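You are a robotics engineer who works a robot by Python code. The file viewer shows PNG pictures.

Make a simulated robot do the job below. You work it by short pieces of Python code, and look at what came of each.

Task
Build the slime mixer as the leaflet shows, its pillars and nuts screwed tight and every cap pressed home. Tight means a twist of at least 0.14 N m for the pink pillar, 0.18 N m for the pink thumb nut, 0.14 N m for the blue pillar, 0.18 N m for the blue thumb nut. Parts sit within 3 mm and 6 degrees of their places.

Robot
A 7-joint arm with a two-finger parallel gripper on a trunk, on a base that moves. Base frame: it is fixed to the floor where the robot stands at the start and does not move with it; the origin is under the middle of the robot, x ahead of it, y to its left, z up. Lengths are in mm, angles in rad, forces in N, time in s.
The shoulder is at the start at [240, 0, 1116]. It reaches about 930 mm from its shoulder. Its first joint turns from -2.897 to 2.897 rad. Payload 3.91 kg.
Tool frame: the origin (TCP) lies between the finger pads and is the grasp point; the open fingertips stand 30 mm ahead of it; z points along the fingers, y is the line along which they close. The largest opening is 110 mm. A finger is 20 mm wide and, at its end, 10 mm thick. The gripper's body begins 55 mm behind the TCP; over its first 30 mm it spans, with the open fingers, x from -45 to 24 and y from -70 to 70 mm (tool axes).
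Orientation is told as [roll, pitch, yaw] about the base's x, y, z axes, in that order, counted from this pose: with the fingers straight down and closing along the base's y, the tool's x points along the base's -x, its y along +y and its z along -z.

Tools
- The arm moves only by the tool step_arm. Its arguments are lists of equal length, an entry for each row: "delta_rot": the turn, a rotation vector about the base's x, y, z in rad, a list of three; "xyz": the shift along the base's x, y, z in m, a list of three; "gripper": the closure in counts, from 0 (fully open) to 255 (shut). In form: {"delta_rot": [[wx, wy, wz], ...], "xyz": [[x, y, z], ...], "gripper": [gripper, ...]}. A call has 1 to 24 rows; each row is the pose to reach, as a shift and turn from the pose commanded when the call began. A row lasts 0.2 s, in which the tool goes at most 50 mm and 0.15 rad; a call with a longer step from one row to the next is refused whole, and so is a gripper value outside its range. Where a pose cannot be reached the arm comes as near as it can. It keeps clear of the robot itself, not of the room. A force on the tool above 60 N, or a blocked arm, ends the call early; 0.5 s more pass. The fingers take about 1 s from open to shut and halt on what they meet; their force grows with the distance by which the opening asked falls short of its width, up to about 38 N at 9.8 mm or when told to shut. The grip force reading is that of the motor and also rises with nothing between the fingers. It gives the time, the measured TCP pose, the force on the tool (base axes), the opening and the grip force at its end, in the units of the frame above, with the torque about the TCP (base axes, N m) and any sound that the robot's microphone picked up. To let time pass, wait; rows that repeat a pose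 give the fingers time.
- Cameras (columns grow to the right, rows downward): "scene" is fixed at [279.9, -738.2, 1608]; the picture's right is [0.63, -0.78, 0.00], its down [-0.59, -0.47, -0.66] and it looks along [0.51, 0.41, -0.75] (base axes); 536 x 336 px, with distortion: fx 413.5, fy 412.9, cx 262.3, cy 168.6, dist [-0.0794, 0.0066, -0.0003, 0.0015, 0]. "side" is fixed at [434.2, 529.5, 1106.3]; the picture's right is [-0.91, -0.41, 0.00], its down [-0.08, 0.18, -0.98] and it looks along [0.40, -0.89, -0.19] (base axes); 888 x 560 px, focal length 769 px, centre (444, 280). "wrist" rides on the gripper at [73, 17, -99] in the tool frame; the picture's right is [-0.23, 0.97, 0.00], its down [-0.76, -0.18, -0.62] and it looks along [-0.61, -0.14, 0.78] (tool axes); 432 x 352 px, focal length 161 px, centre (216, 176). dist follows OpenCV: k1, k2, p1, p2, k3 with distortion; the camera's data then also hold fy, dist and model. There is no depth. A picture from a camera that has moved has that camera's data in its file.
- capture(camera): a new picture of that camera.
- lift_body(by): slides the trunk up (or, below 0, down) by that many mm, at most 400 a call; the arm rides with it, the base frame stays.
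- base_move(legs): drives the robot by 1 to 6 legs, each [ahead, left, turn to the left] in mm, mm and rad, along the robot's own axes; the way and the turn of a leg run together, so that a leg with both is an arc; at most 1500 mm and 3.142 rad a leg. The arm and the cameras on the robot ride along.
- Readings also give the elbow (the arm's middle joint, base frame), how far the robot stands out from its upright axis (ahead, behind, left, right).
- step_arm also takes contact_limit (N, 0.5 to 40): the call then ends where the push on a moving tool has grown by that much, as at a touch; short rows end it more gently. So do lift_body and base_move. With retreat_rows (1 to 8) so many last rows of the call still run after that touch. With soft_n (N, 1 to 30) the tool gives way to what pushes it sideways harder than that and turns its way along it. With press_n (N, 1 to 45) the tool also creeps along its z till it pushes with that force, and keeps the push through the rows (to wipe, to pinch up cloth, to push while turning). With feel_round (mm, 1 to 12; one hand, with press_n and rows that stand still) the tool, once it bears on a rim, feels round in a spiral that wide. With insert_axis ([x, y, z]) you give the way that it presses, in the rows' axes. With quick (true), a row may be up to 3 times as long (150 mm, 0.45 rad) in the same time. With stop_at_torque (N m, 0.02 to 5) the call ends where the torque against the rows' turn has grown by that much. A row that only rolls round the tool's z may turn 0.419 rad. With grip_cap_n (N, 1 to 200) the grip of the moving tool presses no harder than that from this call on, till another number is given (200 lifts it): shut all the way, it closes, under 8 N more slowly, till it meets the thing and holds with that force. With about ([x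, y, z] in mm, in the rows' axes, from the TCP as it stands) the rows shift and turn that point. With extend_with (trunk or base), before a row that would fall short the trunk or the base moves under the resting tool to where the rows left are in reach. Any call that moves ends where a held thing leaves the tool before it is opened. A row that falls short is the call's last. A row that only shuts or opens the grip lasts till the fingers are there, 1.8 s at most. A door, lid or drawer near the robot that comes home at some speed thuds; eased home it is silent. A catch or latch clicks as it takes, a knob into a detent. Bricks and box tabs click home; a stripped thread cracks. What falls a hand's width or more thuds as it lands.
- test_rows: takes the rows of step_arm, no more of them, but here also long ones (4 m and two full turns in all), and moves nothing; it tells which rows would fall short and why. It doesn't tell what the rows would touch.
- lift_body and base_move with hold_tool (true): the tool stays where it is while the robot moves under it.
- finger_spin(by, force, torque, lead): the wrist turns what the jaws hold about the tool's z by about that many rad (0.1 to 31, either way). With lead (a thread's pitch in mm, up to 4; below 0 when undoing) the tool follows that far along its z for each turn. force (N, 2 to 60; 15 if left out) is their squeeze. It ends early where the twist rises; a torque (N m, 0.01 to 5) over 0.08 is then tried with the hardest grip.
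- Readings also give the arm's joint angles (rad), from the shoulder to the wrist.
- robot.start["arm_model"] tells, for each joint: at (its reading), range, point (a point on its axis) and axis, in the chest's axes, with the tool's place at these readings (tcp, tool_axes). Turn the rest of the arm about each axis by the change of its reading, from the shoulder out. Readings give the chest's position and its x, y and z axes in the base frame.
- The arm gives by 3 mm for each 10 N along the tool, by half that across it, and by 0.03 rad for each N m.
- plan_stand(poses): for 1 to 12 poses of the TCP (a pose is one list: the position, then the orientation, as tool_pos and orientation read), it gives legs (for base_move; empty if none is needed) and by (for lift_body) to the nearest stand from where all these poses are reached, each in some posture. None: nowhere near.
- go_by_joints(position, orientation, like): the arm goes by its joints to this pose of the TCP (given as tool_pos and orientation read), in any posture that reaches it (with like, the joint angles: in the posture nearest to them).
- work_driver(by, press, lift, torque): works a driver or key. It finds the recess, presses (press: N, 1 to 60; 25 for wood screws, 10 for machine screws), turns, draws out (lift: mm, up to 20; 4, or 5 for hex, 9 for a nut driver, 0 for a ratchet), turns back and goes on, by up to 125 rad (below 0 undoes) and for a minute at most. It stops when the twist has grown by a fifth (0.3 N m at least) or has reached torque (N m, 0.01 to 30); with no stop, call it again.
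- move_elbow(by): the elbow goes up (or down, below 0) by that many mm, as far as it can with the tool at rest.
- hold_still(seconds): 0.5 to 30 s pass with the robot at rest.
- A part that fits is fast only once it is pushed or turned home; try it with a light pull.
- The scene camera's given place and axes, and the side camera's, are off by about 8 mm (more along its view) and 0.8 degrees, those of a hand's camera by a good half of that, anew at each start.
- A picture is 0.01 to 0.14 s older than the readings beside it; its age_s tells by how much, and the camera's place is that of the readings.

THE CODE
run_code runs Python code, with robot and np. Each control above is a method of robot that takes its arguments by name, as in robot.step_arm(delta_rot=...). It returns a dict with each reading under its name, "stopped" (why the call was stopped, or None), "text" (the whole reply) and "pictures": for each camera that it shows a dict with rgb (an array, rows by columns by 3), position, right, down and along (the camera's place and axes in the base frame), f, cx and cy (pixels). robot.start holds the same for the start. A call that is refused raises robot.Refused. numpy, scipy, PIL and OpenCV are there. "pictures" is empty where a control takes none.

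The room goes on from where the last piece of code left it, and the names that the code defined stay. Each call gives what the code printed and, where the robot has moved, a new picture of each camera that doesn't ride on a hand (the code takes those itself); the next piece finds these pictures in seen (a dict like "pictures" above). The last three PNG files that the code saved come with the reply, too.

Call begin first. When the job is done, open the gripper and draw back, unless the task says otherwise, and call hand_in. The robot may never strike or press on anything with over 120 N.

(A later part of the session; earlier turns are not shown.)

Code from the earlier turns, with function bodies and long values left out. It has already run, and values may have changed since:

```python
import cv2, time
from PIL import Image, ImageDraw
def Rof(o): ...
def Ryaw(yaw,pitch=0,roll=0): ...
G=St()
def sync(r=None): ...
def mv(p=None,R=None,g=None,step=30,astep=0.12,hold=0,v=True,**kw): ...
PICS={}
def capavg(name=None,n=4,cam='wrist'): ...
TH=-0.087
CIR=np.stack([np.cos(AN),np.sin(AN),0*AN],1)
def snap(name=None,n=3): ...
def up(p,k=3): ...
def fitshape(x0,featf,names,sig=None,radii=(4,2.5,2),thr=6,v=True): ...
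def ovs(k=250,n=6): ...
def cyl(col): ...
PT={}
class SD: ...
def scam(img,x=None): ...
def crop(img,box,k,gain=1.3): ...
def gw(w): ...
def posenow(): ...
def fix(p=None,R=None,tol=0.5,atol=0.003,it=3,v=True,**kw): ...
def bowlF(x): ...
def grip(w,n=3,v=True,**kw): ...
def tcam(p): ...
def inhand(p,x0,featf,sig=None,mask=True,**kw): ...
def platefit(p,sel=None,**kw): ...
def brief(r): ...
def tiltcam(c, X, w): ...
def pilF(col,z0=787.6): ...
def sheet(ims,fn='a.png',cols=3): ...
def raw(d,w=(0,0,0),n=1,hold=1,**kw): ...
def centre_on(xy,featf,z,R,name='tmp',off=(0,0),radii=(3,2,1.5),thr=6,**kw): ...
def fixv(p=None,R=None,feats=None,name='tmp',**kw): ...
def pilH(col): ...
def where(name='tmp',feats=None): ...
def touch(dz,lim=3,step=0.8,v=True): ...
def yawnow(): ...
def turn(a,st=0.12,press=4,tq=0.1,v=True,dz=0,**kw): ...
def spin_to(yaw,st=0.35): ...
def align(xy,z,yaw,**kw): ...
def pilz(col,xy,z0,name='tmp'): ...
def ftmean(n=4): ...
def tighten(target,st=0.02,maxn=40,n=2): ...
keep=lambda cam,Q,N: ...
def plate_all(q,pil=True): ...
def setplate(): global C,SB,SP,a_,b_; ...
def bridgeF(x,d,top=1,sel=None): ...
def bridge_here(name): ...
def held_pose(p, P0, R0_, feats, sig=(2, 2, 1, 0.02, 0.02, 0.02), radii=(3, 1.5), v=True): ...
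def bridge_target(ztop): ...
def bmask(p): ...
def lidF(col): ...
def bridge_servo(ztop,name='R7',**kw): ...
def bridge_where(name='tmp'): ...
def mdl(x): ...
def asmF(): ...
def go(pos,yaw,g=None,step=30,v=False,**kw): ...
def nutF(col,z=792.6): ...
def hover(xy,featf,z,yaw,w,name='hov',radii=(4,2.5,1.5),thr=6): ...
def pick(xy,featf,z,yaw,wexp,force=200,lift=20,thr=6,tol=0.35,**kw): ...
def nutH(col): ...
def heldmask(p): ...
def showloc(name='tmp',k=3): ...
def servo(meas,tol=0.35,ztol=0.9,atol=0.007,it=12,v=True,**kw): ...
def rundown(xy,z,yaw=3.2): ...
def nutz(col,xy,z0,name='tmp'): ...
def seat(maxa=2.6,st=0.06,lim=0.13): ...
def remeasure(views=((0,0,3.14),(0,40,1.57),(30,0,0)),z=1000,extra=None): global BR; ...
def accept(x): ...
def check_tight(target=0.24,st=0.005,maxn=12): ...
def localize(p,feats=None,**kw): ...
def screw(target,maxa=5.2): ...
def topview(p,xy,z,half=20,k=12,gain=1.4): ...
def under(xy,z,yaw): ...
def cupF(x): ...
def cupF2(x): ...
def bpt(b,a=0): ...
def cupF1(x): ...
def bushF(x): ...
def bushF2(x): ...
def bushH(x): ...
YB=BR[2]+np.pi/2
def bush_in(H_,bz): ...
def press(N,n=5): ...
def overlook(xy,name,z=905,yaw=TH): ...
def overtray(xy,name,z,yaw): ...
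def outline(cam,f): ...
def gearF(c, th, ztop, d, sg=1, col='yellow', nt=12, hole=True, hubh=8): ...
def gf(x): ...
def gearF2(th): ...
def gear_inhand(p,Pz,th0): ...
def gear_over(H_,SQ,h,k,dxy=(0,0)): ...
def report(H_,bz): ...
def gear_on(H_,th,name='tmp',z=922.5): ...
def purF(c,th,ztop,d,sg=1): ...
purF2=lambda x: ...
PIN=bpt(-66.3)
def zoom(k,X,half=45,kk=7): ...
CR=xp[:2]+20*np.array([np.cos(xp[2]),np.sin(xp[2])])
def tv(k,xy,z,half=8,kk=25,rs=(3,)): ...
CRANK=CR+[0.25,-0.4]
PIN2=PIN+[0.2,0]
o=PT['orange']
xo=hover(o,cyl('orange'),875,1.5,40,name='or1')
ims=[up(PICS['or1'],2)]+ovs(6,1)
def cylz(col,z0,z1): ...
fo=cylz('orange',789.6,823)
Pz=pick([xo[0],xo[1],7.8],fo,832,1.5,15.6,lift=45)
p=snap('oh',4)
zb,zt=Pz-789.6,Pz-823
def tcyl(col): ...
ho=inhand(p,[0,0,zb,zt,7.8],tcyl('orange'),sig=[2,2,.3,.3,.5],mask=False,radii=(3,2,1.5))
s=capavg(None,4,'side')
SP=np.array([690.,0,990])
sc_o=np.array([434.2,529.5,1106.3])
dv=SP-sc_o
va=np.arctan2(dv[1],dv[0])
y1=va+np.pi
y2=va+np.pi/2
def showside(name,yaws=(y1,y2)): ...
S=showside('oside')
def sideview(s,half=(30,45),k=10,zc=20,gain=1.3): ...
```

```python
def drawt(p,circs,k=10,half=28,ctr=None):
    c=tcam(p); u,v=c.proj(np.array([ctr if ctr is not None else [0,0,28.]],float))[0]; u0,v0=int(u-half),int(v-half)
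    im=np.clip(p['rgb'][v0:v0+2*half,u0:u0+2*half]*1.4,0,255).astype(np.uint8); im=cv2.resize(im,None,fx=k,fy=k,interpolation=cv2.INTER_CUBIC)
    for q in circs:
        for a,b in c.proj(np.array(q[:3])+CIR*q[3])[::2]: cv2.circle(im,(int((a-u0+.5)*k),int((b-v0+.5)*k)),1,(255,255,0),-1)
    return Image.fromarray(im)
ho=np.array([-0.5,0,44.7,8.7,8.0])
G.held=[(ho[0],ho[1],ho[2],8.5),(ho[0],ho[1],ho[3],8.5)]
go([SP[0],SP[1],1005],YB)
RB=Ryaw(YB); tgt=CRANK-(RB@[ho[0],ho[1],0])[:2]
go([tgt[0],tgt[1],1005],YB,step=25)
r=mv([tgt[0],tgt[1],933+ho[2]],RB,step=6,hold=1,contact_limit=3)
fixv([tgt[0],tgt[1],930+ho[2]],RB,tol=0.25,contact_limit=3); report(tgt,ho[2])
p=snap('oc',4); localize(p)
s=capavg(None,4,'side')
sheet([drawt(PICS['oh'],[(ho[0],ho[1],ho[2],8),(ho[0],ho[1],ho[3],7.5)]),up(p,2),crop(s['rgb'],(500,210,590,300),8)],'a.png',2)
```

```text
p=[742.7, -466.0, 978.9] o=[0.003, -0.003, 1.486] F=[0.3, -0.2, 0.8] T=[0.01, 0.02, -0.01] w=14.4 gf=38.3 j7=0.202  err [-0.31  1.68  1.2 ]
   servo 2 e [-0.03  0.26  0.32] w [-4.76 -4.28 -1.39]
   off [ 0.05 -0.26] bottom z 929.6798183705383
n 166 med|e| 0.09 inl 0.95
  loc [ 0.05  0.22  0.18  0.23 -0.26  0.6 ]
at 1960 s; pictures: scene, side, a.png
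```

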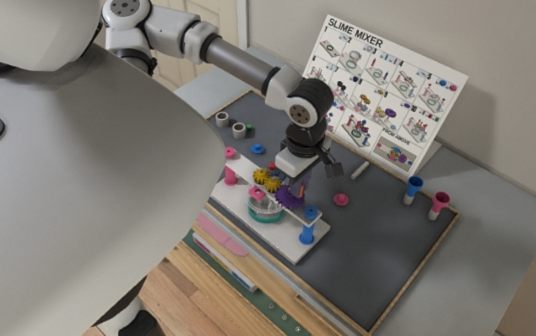

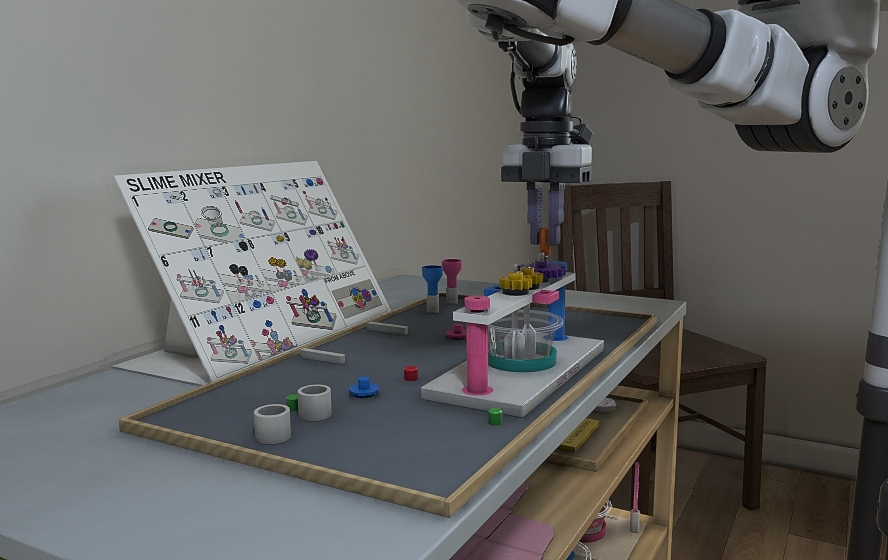

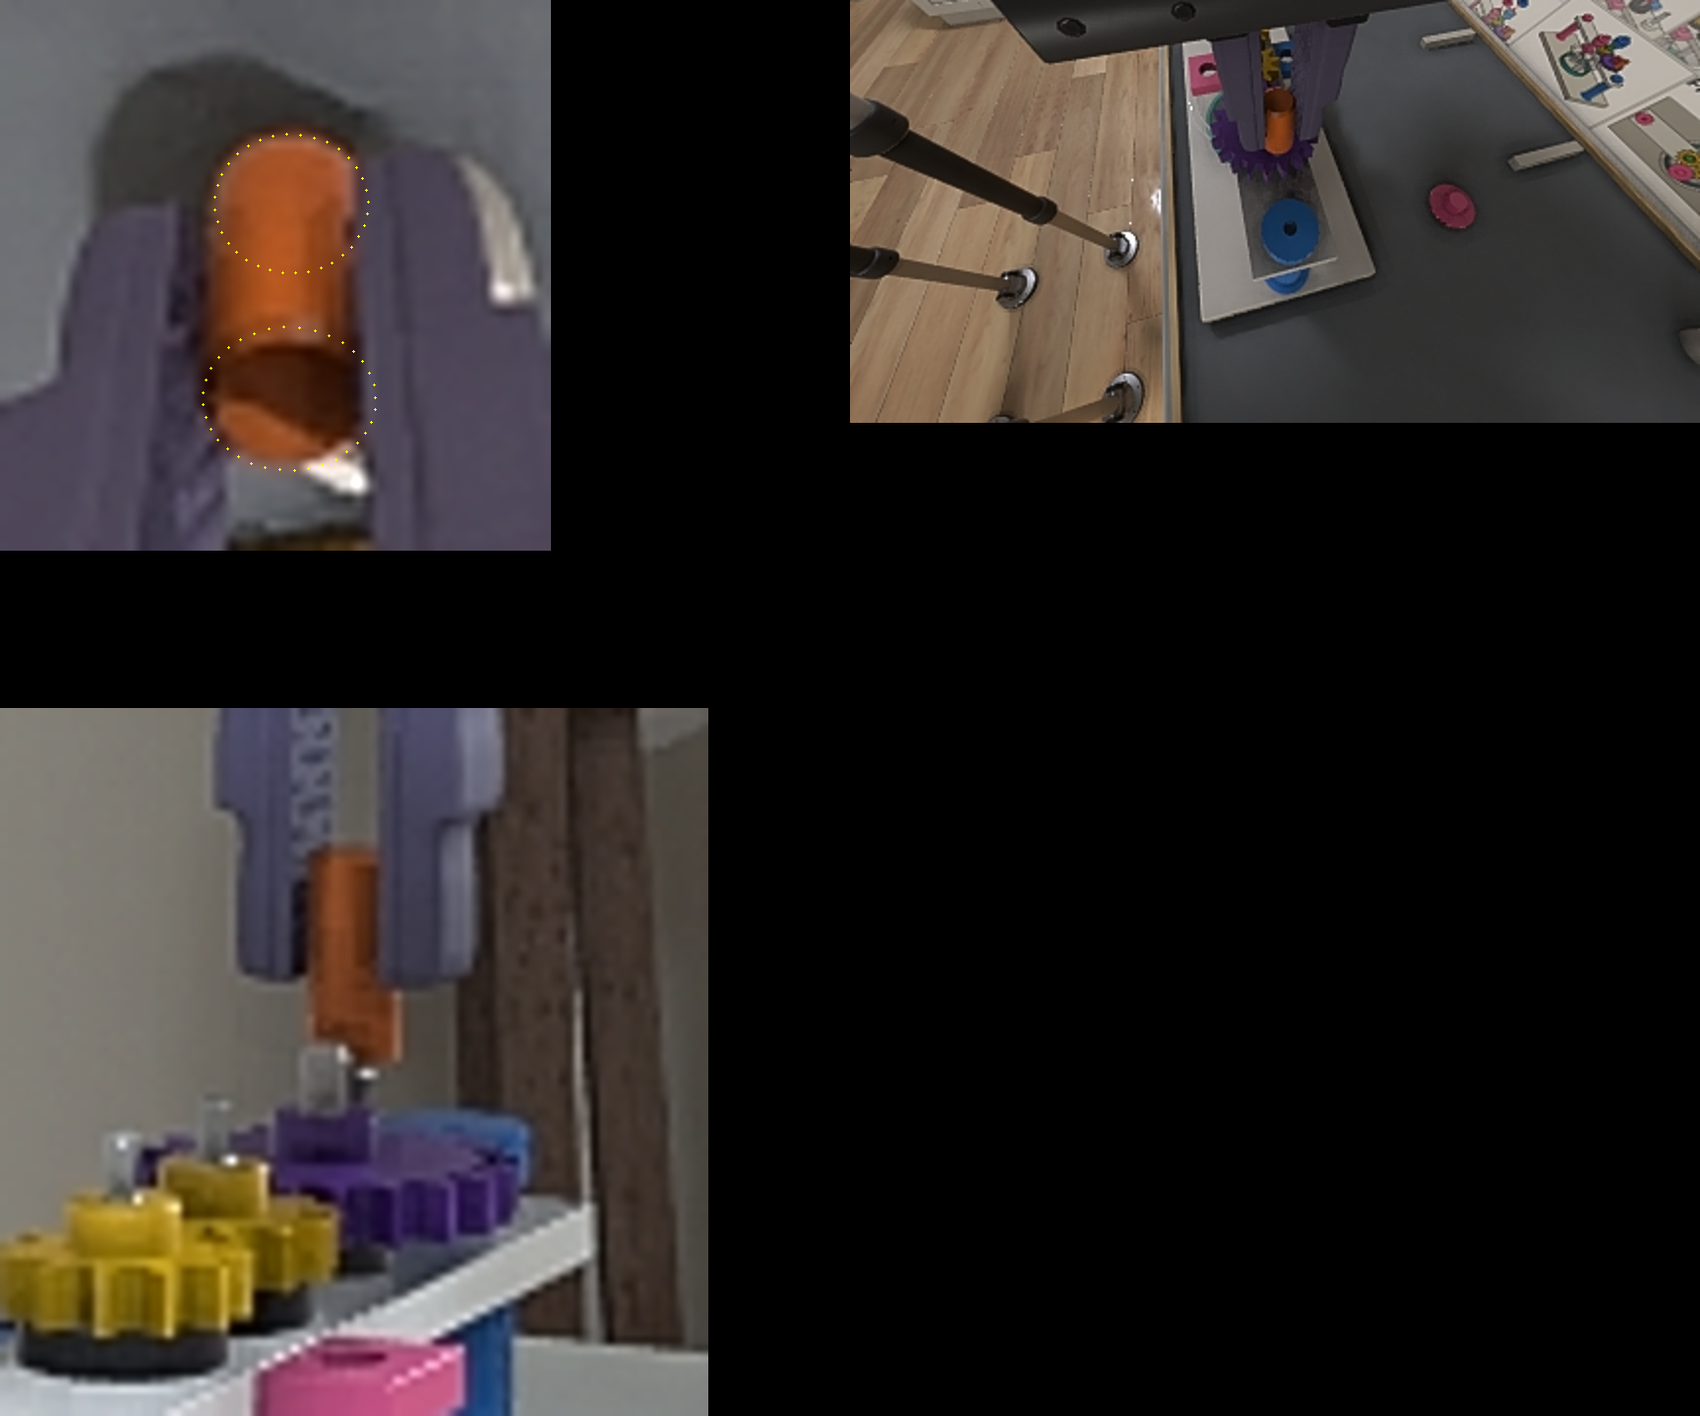

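```python
ho[:2]=[-0.2,-0.1]; tgt=CRANK-(RB@[ho[0],ho[1],0])[:2]
fixv([tgt[0],tgt[1],928.5+ho[2]],RB,tol=0.25,contact_limit=3); z=report(tgt,ho[2])
r=touch(z-912,lim=2.5,step=0.6); z=report(tgt,ho[2])
p=snap('oc',4); localize(p)
s=capavg(None,4,'side')
sheet([drawt(p,[(ho[0],ho[1],ho[2],8),(ho[0],ho[1],ho[3],7)],half=40,k=8),crop(s['rgb'],(500,210,590,300),8)],'a.png',2)
```

```text
servo 12 e [ 0.43 -0.31  0.08] w [-4.17 -3.41 -1.12]
   off [-0.43  0.3 ] bottom z 928.4308741827995
p=[742.2, -466.7, 960.1] o=[0.003, -0.005, 1.486] F=[0.3, 0.2, 0.2] T=[0.02, 0.01, 0.02] w=14.4 gf=37.8 j7=0.187 | heard: snap | stopped in row 24: the force on the tool changed by as much as was asked
   off [-0.4  -0.28] bottom z 915.4548524862527
n 154 med|e| 0.08 inl 0.97
  loc [ 0.35 -1.27  0.12 -0.08 -0.24  0.32]
at 1973 s; pictures: scene, side, a.png
```

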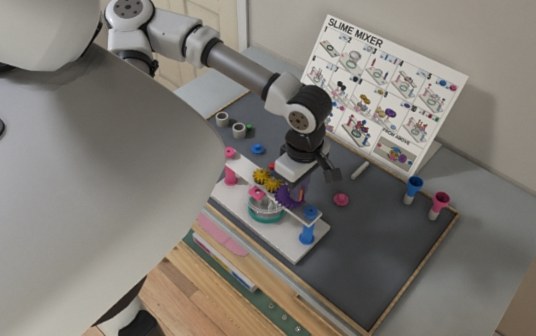

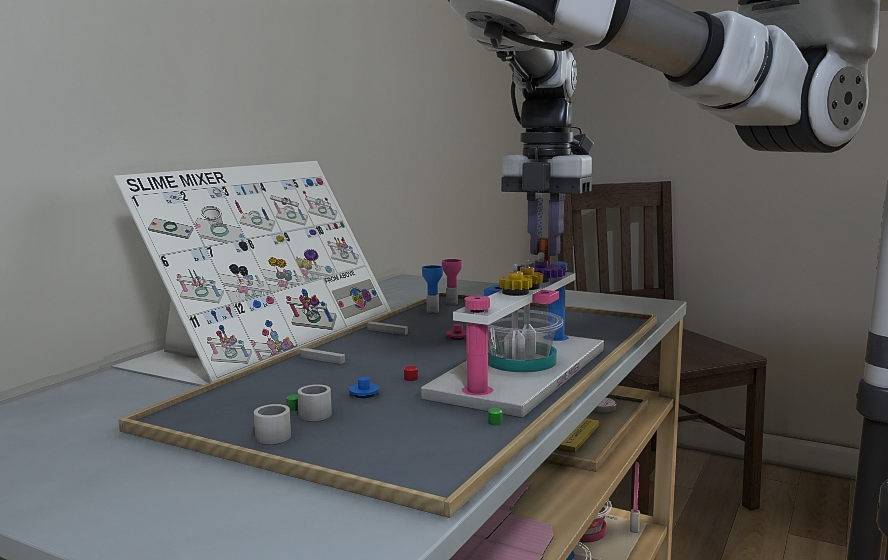

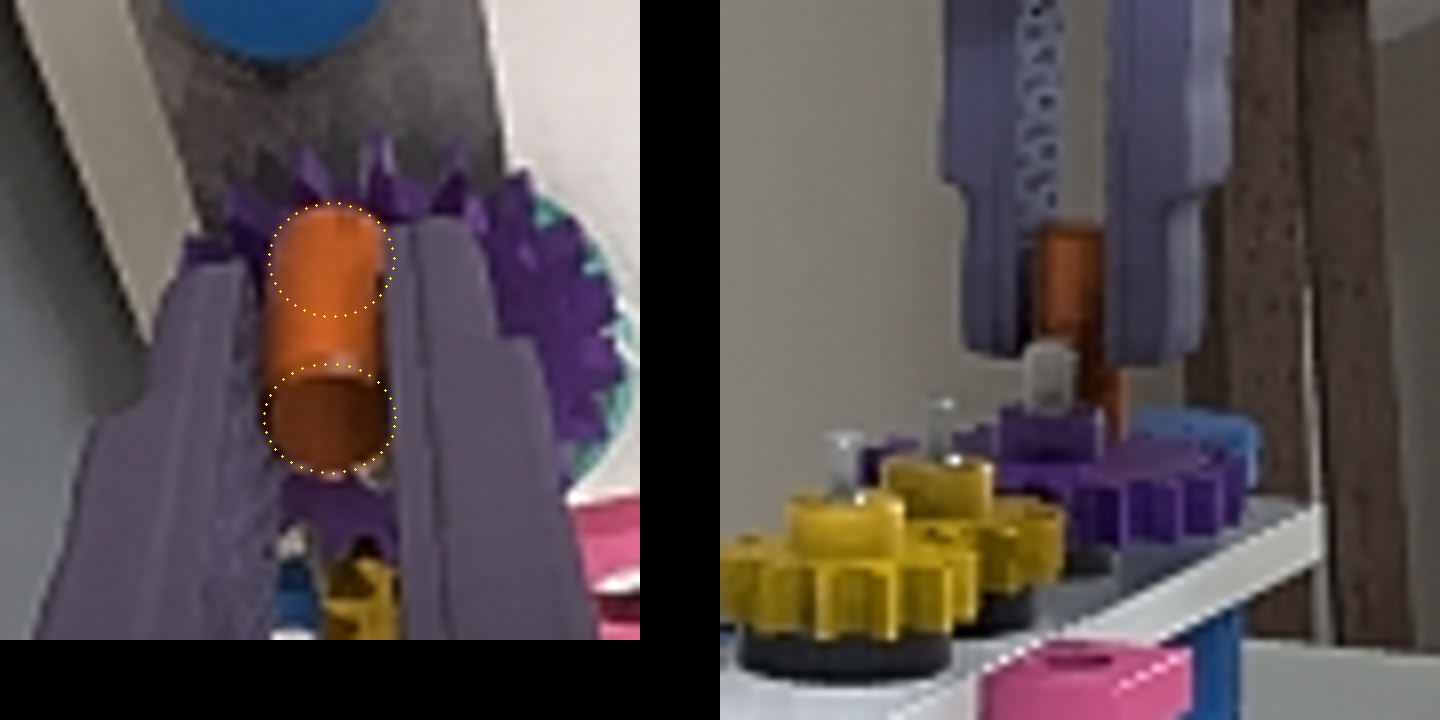

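```python
r=press(12,6); z=report(tgt,ho[2])
r=raw([0,0,2.5],n=3,hold=2); print(brief(r)); z=report(tgt,ho[2])
p=snap('oc',4)
sheet([drawt(p,[(ho[0],ho[1],ho[2],8),(ho[0],ho[1],ho[3],7)],half=40,k=8)],'a.png',2)
```

```text
p=[742.1, -466.9, 960.0] o=[0.002, -0.008, 1.489] F=[0.1, 1.1, 10.5] T=[0.11, 0.01, -0.03] w=14.4 gf=37.8 j7=0.185 | mean force: [0.11, 0.24, 10.34]
   off [-0.43 -0.5 ] bottom z 915.2306461128177
p=[742.2, -466.8, 960.1] o=[0.003, -0.004, 1.489] F=[-1.1, 0.6, 6.2] T=[0.06, 0.0, -0.05] w=14.5 gf=38.2 j7=0.188 | mean force: [-0.68, 0.12, 5.29]
   off [-0.27 -0.35] bottom z 915.4076916271897
at 1975 s; pictures: scene, side, a.png
```

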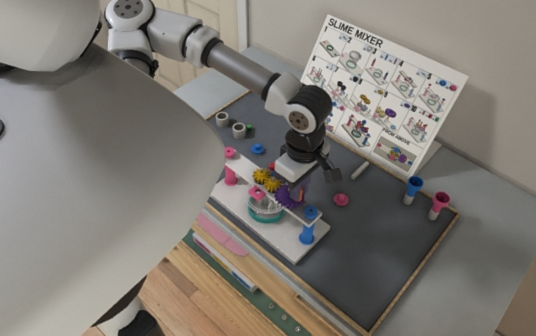

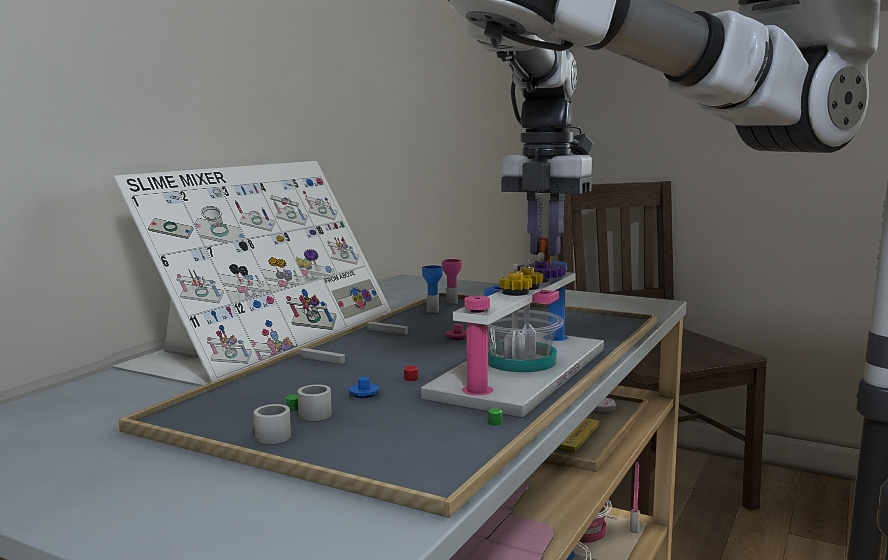

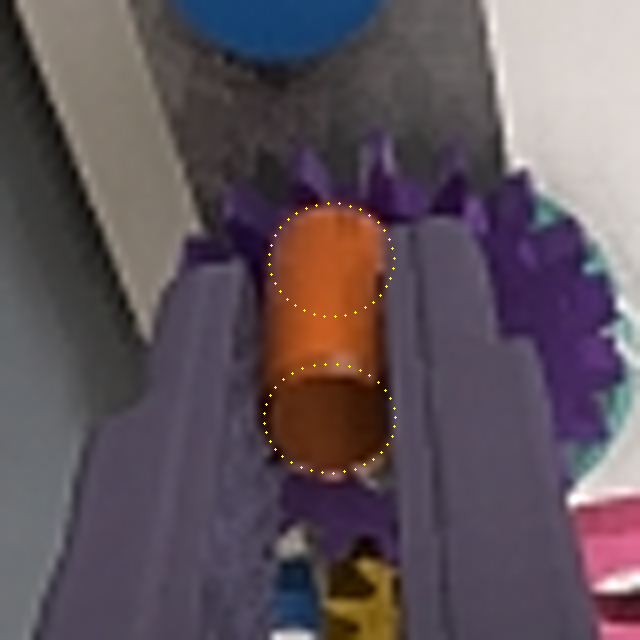

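```python
r=raw([0,0,1.8],n=2,hold=2); print(brief(r))
grip(28,n=3); G.held=None; sync()
r=mv(G.p+[0,0,28],RB,step=4,hold=1,contact_limit=3)
go([G.p[0],G.p[1],1010],YB)
o=PT['red']; go([o[0],o[1],1010],YB,g=gw(36))
fr=cylz('red',787.4,802)
xr=hover([o[0],o[1],8.5],fr,860,YB,36,name='rd1')
s=capavg(None,4,'side')
sheet([up(PICS['rd1'],2)]+ovs(10,1)+[crop(s['rgb'],(500,210,590,300),8)],'a.png',2)
```

```text
p=[742.1, -466.6, 960.2] o=[0.003, -0.002, 1.489] F=[0.1, -0.6, 0.2] T=[-0.04, -0.05, -0.01] w=14.5 gf=37.8 j7=0.188 | mean force: [0.68, -0.67, 1.33]
p=[742.1, -466.6, 960.3] o=[0.003, -0.002, 1.489] F=[-0.5, -0.6, -1.3] T=[-0.03, -0.01, 0.02] w=27.7 gf=0.0 j7=0.188 | mean force: [-0.17, 0.1, 0.11]
p=[742.1, -466.8, 988.4] o=[0.001, -0.002, 1.489] F=[0.9, 0.3, -1.4] T=[0.01, 0.06, 0.0] w=27.7 gf=0.0 j7=0.208  err [ 0.  -0.2  0.1]
n 38 med|e| 0.09 inl 1.00
   hover fit [ 866.82 -305.8     8.68] [-0.65 -0.68  0.18]
at 1983 s; pictures: scene, side, a.png
```

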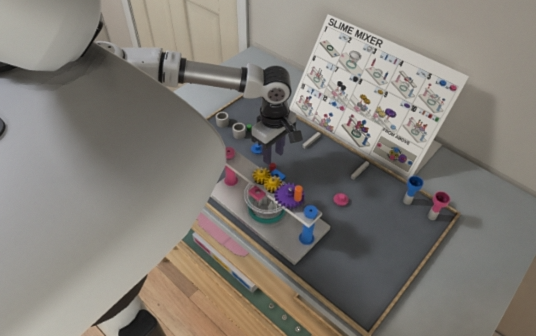

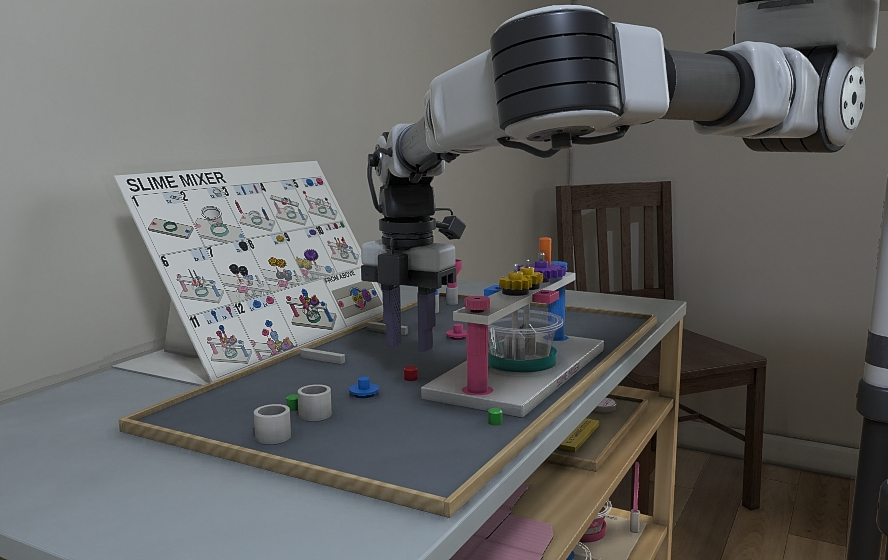

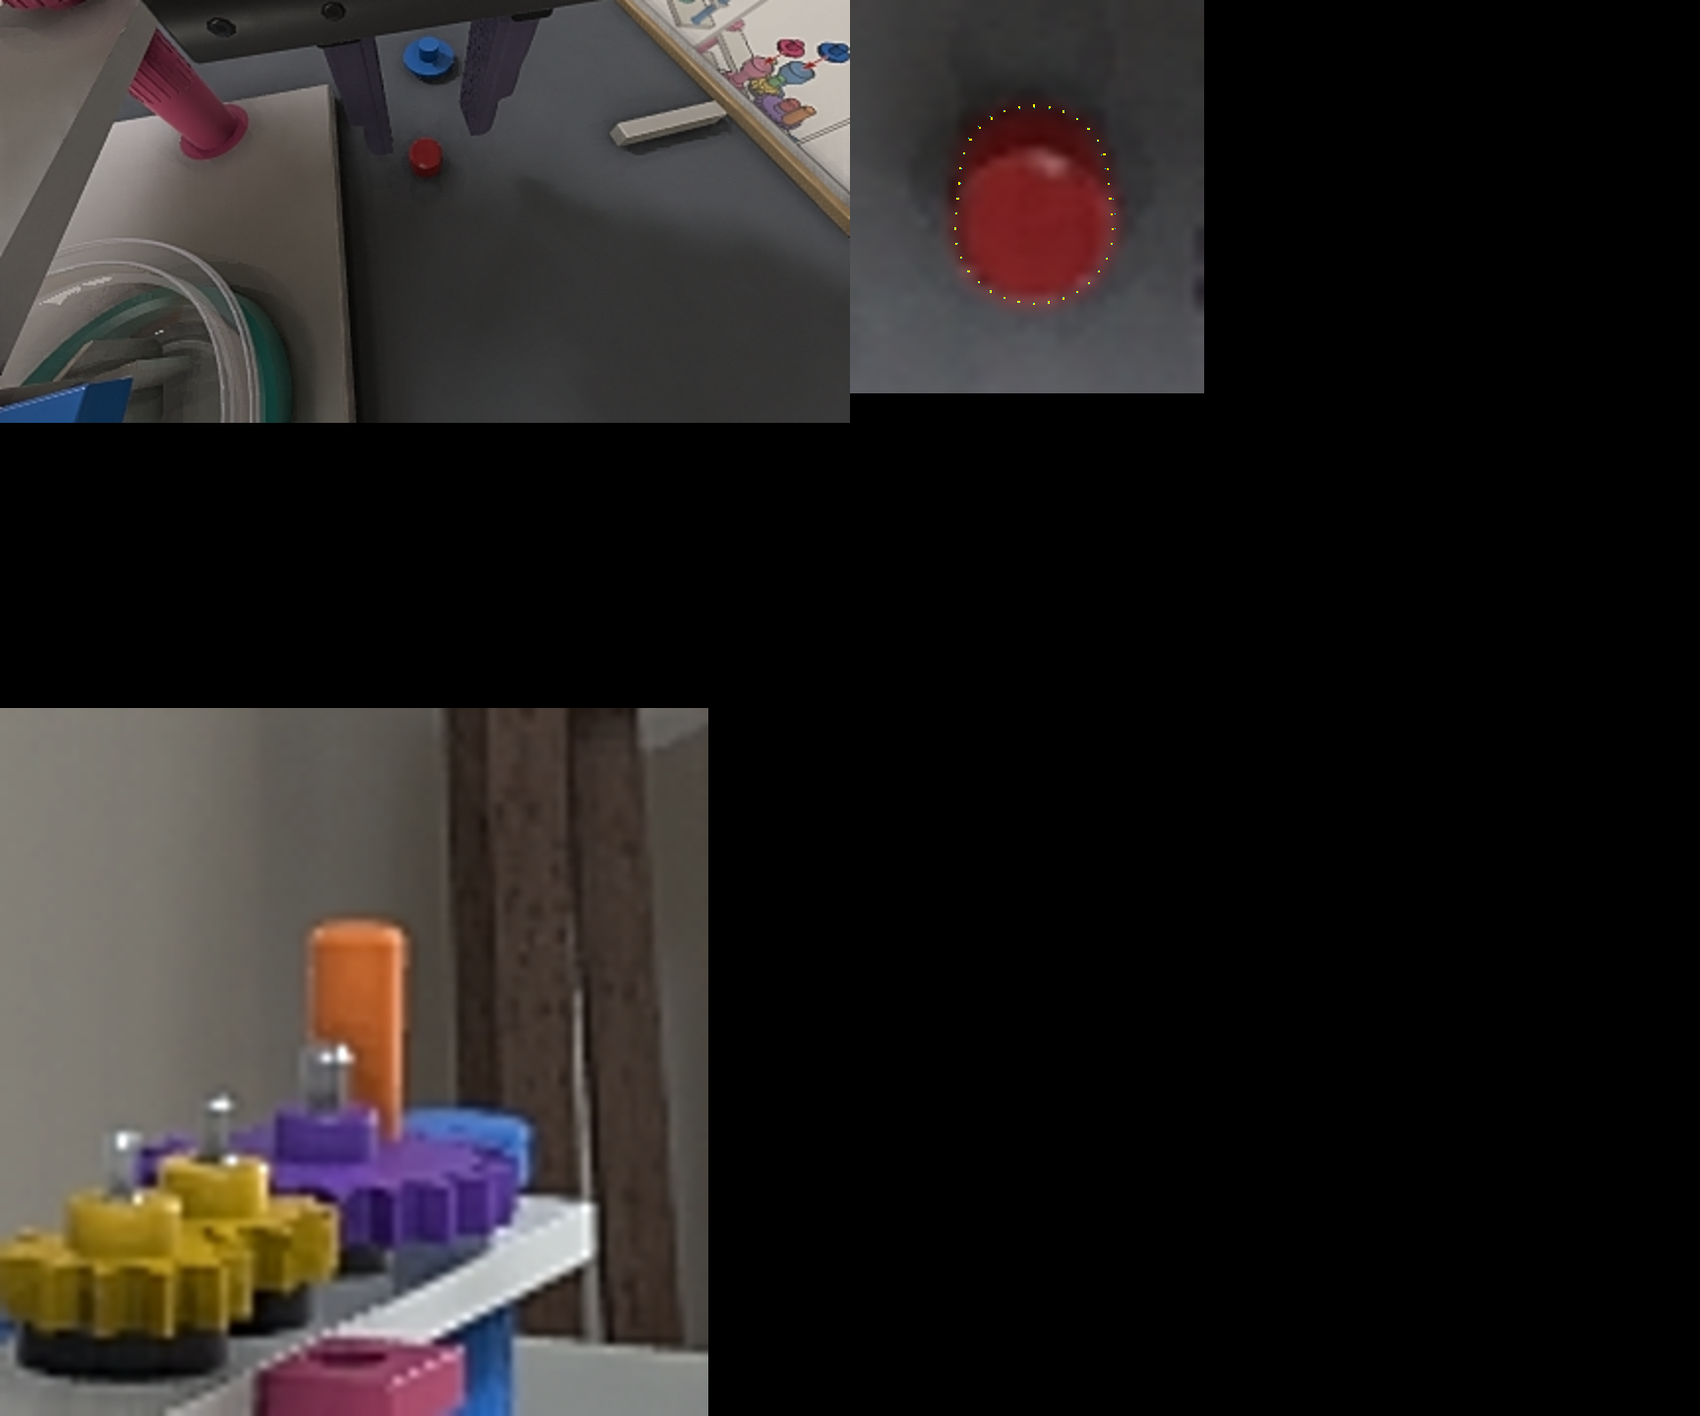

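```python
grip(32,n=2,v=False)
Pz=pick(xr,fr,821.5,YB,17.5,lift=30); print(Pz,G.last['elbow'])
mv([G.p[0],G.p[1],1000],step=25,v=False)
snap('rh',4)
S=showside('rside')
sheet([Image.fromarray(sideview(s,half=(25,20),k=16,zc=28)) for s in S]+[drawt(PICS['rh'],[(0,0,Pz-787.3,8.8),(0,0,Pz-802,8)])],'a.png',2)
```

```text
servo 2 e [ 0.21  0.05 -0.44] w [0.59 1.26 0.75]
   part at [ 867.16 -304.98    8.68] edges 46
p=[867.2, -305.4, 821.8] o=[-0.002, 0.001, 1.486] F=[0.1, 0.5, 0.4] T=[0.0, -0.01, -0.04] w=17.3 gf=38.0 j7=0.784 | mean force: [0.05, 0.08, -0.04]
821.9437143094044 [611.7, -61.3, 1141.0]
right in tool axes [-0.01  1.   -0.  ] elev 13.294961859899162
right in tool axes [ 1.  0. -0.] elev 13.374002490212327
at 2001 s; pictures: scene, side, a.png
```

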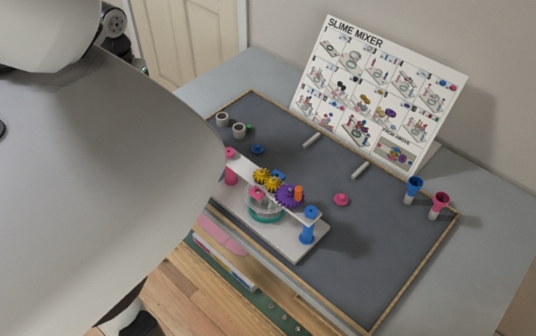

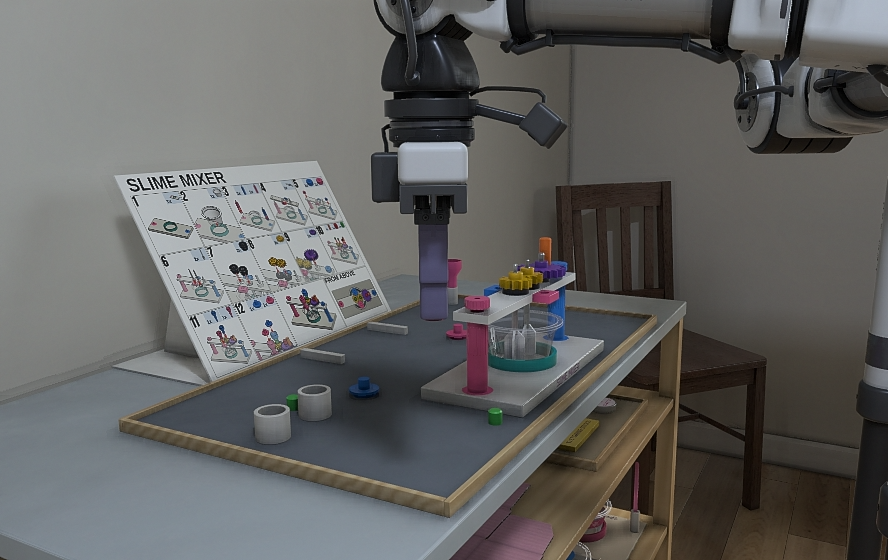

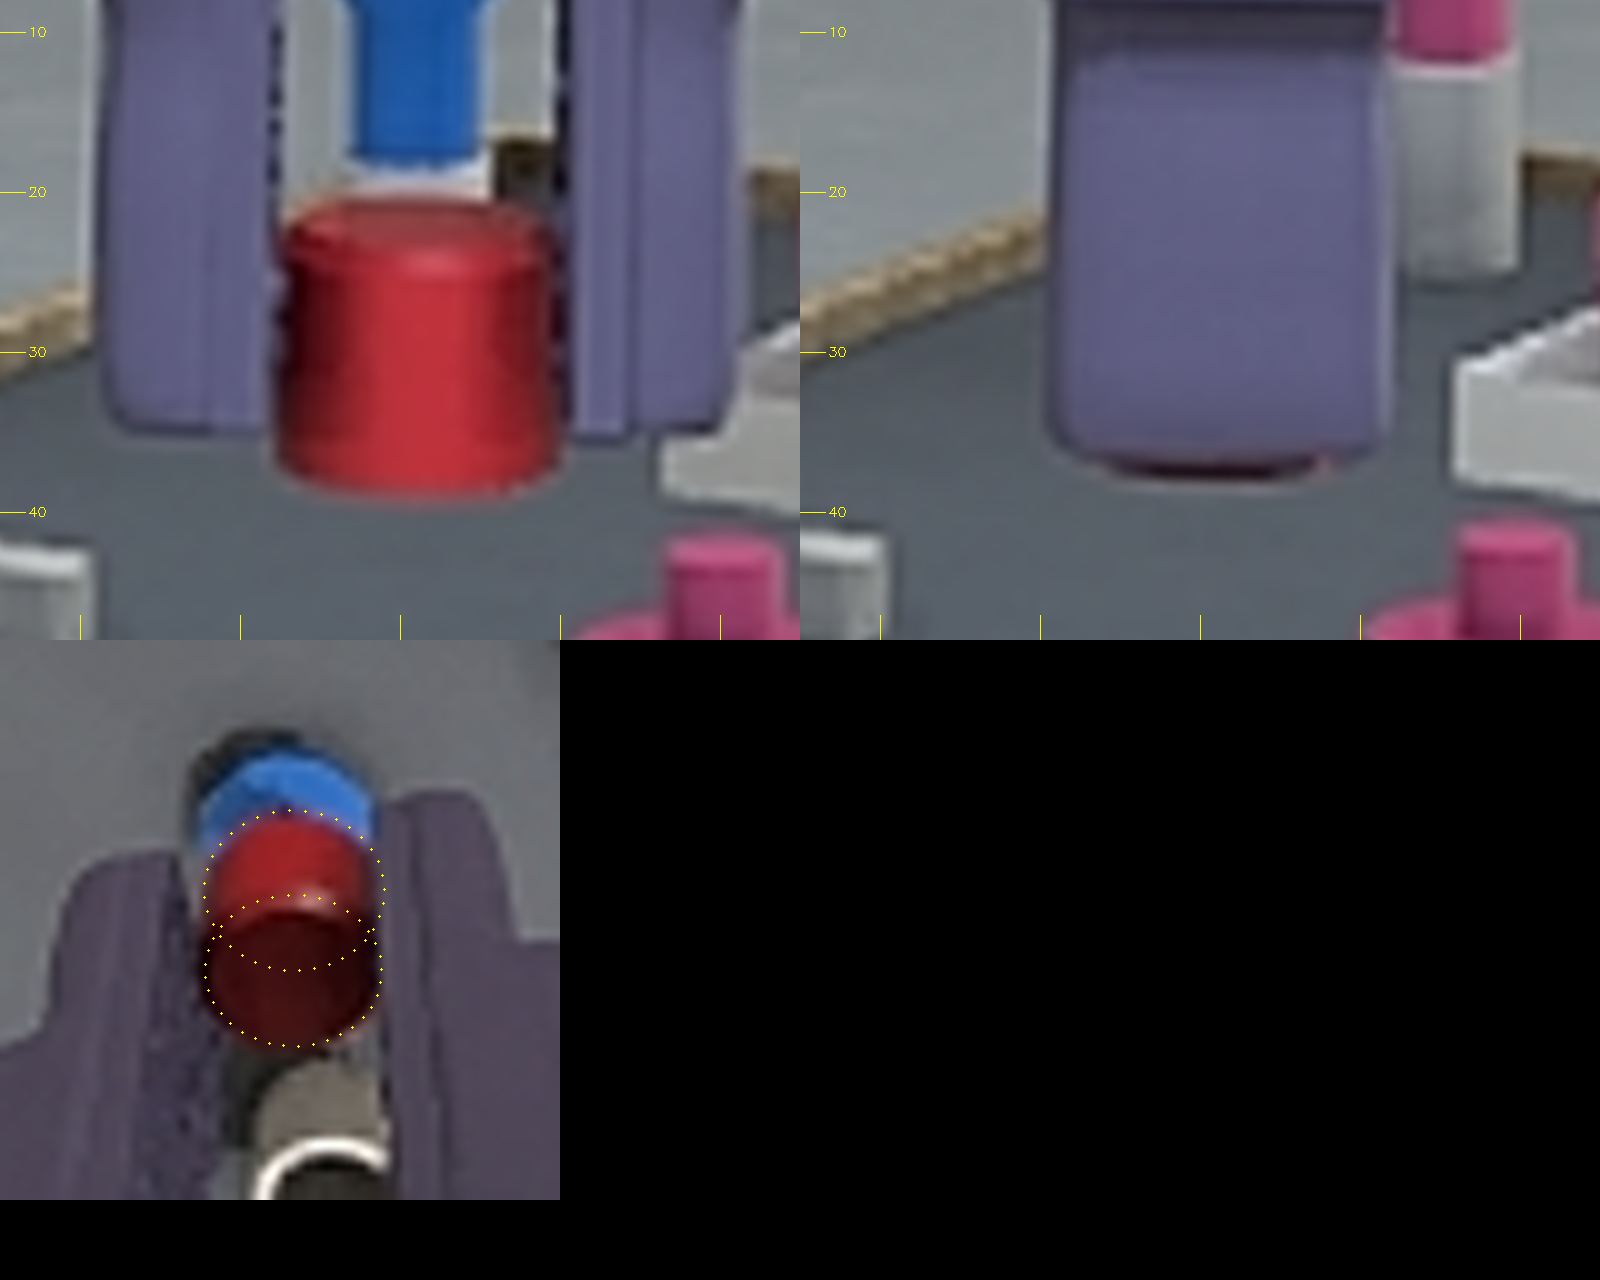

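```python
def capon(XY,hc,ztop,zseat,yaw=YB,zhi=None,lim=2.5):
    R=Ryaw(yaw); tgt=XY-(R@[hc[0],hc[1],0])[:2]
    G.held=[(hc[0],hc[1],hc[2],hc[4]+.5),(hc[0],hc[1],hc[3],hc[4]+.5)]
    go([G.p[0],G.p[1],1010],yawnow()); go([tgt[0],tgt[1],1010],yaw,step=25)
    if zhi:
        mv([tgt[0],tgt[1],zhi+hc[2]],R,step=6,hold=1,contact_limit=3,v=False); fixv([tgt[0],tgt[1],zhi+hc[2]],R,tol=0.6,contact_limit=3)
    r=mv([tgt[0],tgt[1],ztop+4+hc[2]],R,step=3,hold=1,contact_limit=3,v=False); assert not r['stopped'],brief(r)
    fixv([tgt[0],tgt[1],ztop+2+hc[2]],R,tol=0.28,contact_limit=3); z=report(tgt,hc[2])
    r=touch(z-zseat+3,lim=lim,step=0.6); z=report(tgt,hc[2])
    return tgt,z
def look(hc):
    p=snap('oc',4); s=capavg(None,4,'side')
    sheet([drawt(p,[(hc[0],hc[1],hc[2],hc[4]),(hc[0],hc[1],hc[3],hc[4]-1)],half=45,k=8),crop(s['rgb'],(490,215,590,305),8)],'a.png',2)
hr=np.array([-0.3,-0.2,34.3,19.7,9.0])
tgt,z=capon(PIN2,hr,935.5,922.5,zhi=956); look(hr)
```

```text
servo 6 e [ 0.19 -0.44  0.24] w [-2.79  4.49 -5.79]
   servo 7 e [-0.01 -0.41  0.5 ] w [-3.53  4.87 -5.28]
   off [0.01 0.41] bottom z 936.9700967310349
p=[741.4, -446.4, 959.2] o=[-0.004, -0.001, 1.492] F=[-0.7, -1.0, 0.6] T=[-0.04, 0.01, 0.05] w=17.3 gf=38.3 j7=0.232 | stopped in row 24: the force on the tool changed by as much as was asked
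   off [0.33 1.28] bottom z 925.3189799013849
at 2022 s; pictures: scene, side, a.png
```

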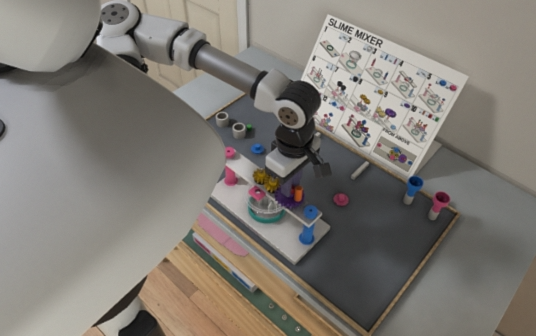

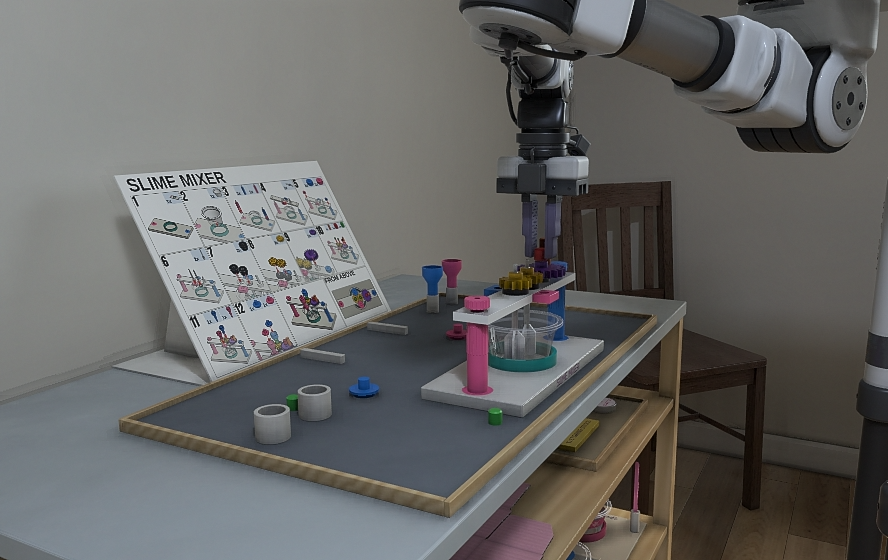

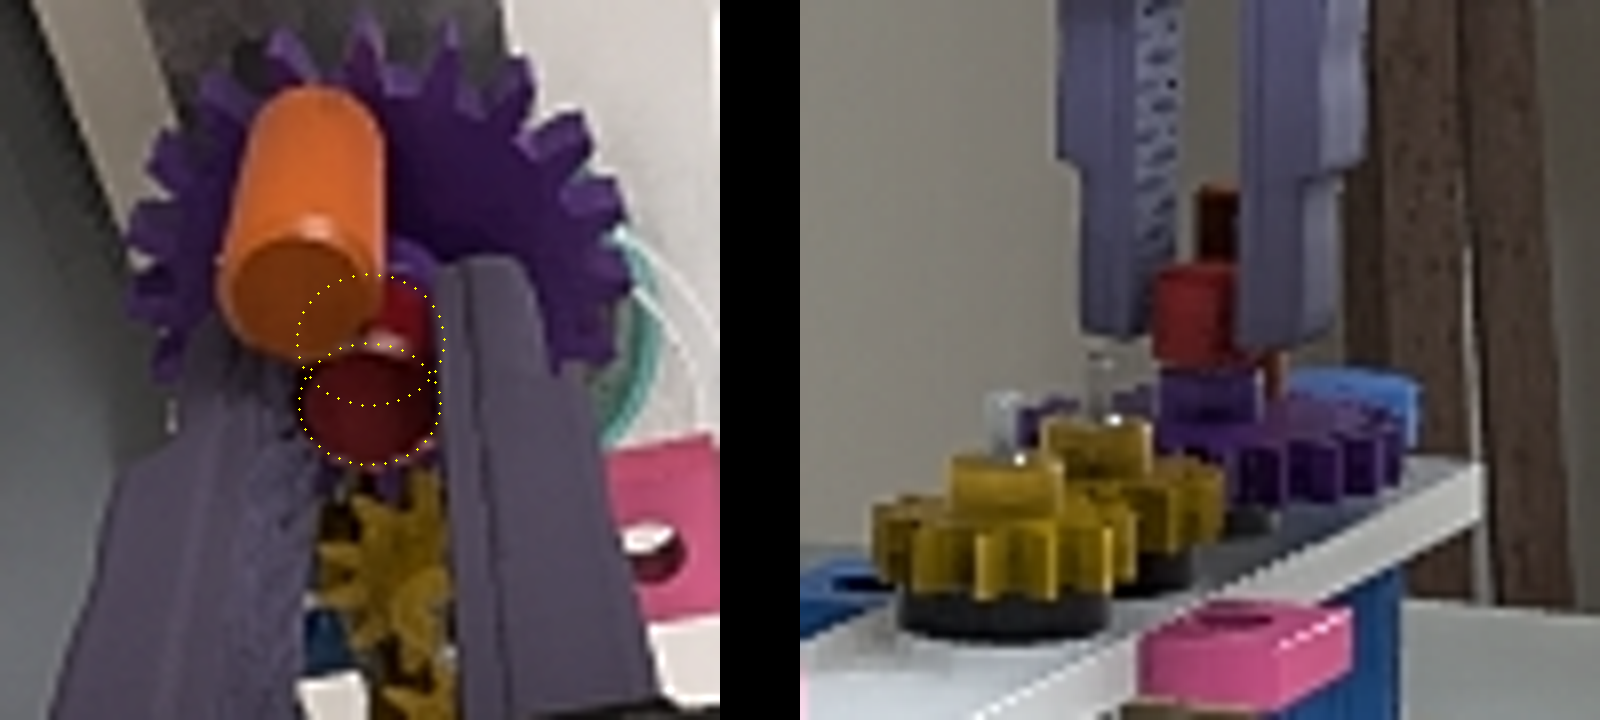

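```python
fixv([tgt[0],tgt[1],925.5+hr[2]],RB,tol=0.4,contact_limit=3); print(brief(G.last)); z=report(tgt,hr[2])
r=press(8,5); z=report(tgt,hr[2])
r=press(14,5); z=report(tgt,hr[2])
look(hr)
```

```text
servo 12 e [-0.68 -0.8   0.05] w [-3.49  2.36 -5.46]
p=[741.6, -445.5, 959.5] o=[0.001, -0.003, 1.492] F=[-0.7, -0.1, -0.9] T=[-0.03, 0.02, -0.03] w=17.3 gf=37.7 j7=0.232
   off [0.69 0.8 ] bottom z 925.4829613696024
p=[742.5, -447.2, 959.0] o=[-0.003, -0.003, 1.492] F=[-0.3, -0.6, 7.9] T=[-0.01, -0.02, -0.03] w=17.3 gf=38.1 j7=0.229 | mean force: [-0.47, 0.09, 5.53]
   off [0.48 0.67] bottom z 923.7434859443773
p=[742.4, -447.2, 959.0] o=[-0.003, -0.003, 1.492] F=[-0.6, 0.9, 13.6] T=[0.0, 0.07, -0.02] w=17.3 gf=37.9 j7=0.229 | mean force: [-0.41, 0.43, 12.78] | heard: snap
   off [0.45 0.65] bottom z 923.8046161957699
at 2033 s; pictures: scene, side, a.png
```

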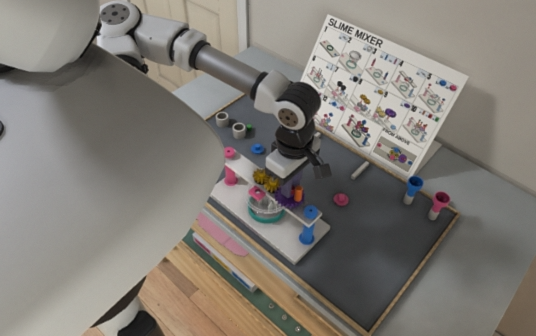

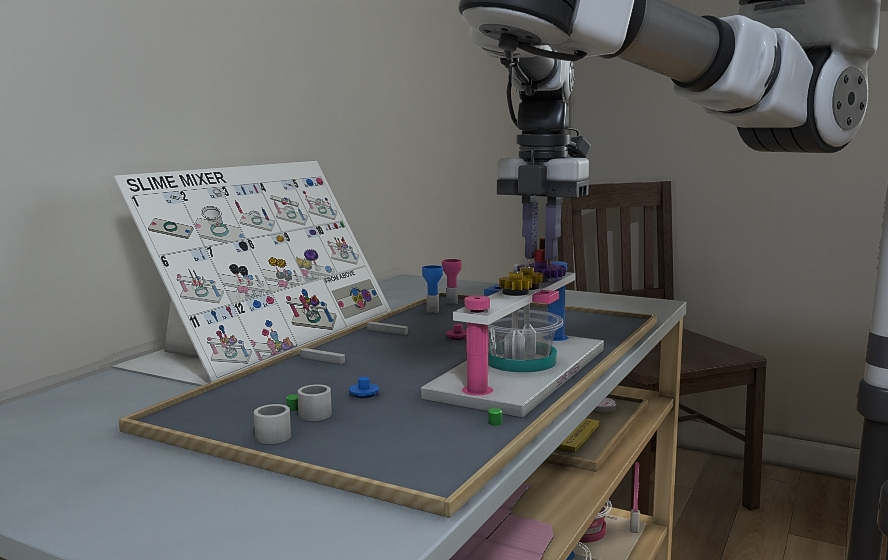

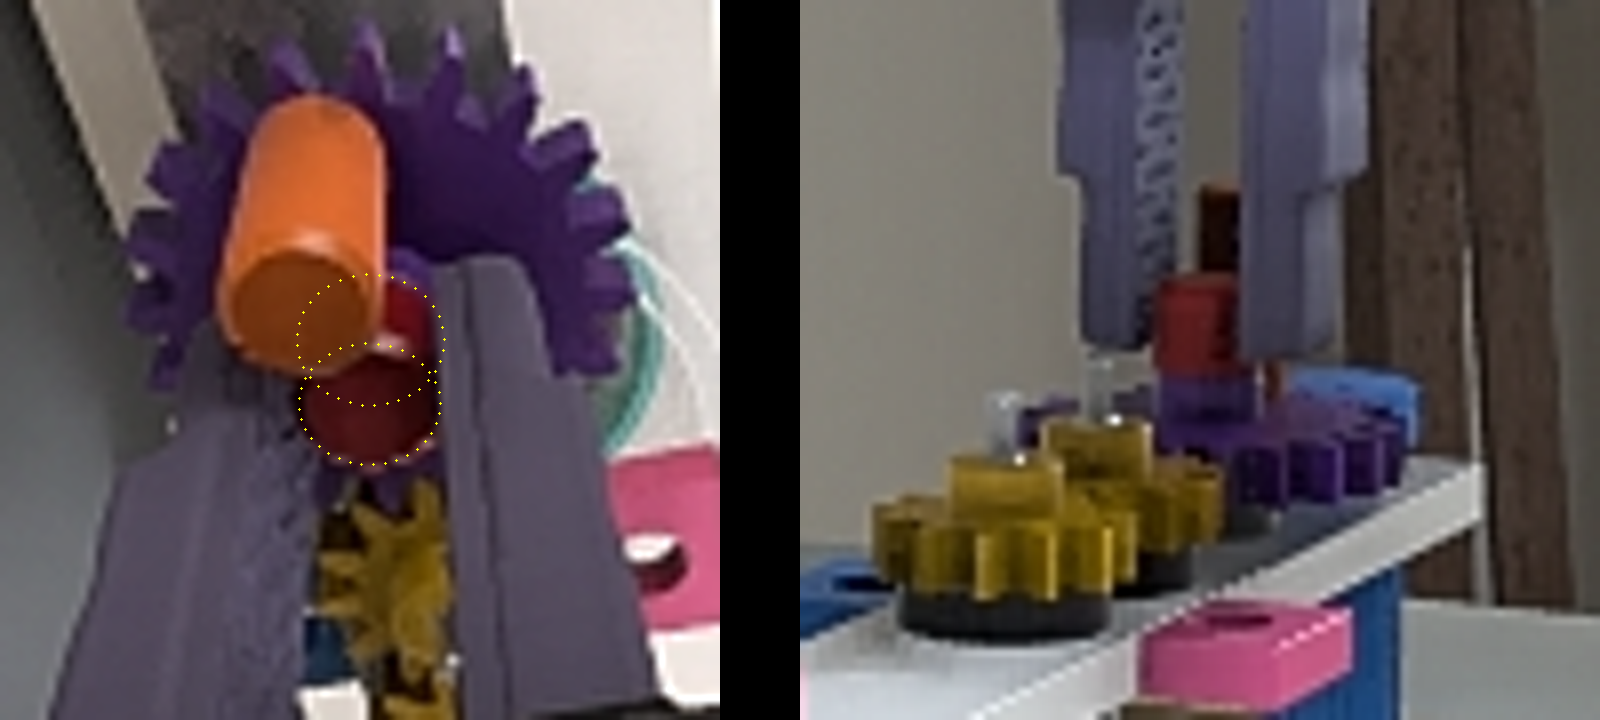

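```python
def letgo(w,R,up_=30,N=None):
    F=G.last.get('mean force',G.last['ft_force'])[2] if N is None else N
    r=raw([0,0,max(F,0)*0.33],n=3,hold=2); print(brief(r))
    grip(w,n=3); G.held=None; sync()
    r=mv(G.p+[0,0,up_],R,step=4,hold=1,contact_limit=3,v=False); assert not r['stopped'],brief(r)
letgo(28,RB,35)
go([G.p[0],G.p[1],1010],YB)
o=PT['green1']; go([o[0],o[1],1010],2.92,g=gw(32))
fg=cylz('green',787.5,802)
xg=hover([o[0],o[1],7],fg,865,2.92,32,name='g1')
s=capavg(None,4,'side')
sheet([up(PICS['g1'],2)]+ovs(10,1)+[crop(s['rgb'],(500,210,590,300),8)],'a.png',2)
```

```text
p=[742.6, -447.3, 959.5] o=[0.0, -0.002, 1.492] F=[-4.3, 0.3, 3.2] T=[-0.01, 0.08, -0.01] w=17.3 gf=38.2 j7=0.232 | mean force: [-3.38, 0.36, 3.3]
p=[743.0, -446.7, 959.1] o=[0.002, -0.001, 1.492] F=[0.2, -0.1, -0.3] T=[-0.01, 0.01, 0.02] w=28.2 gf=0.0 j7=0.234 | mean force: [-0.42, -0.12, 0.52]
n 33 med|e| 0.16 inl 1.00
   hover fit [ 944.06 -158.8     7.22] [ 0.63 -0.    0.22]
at 2043 s; pictures: scene, side, a.png
```

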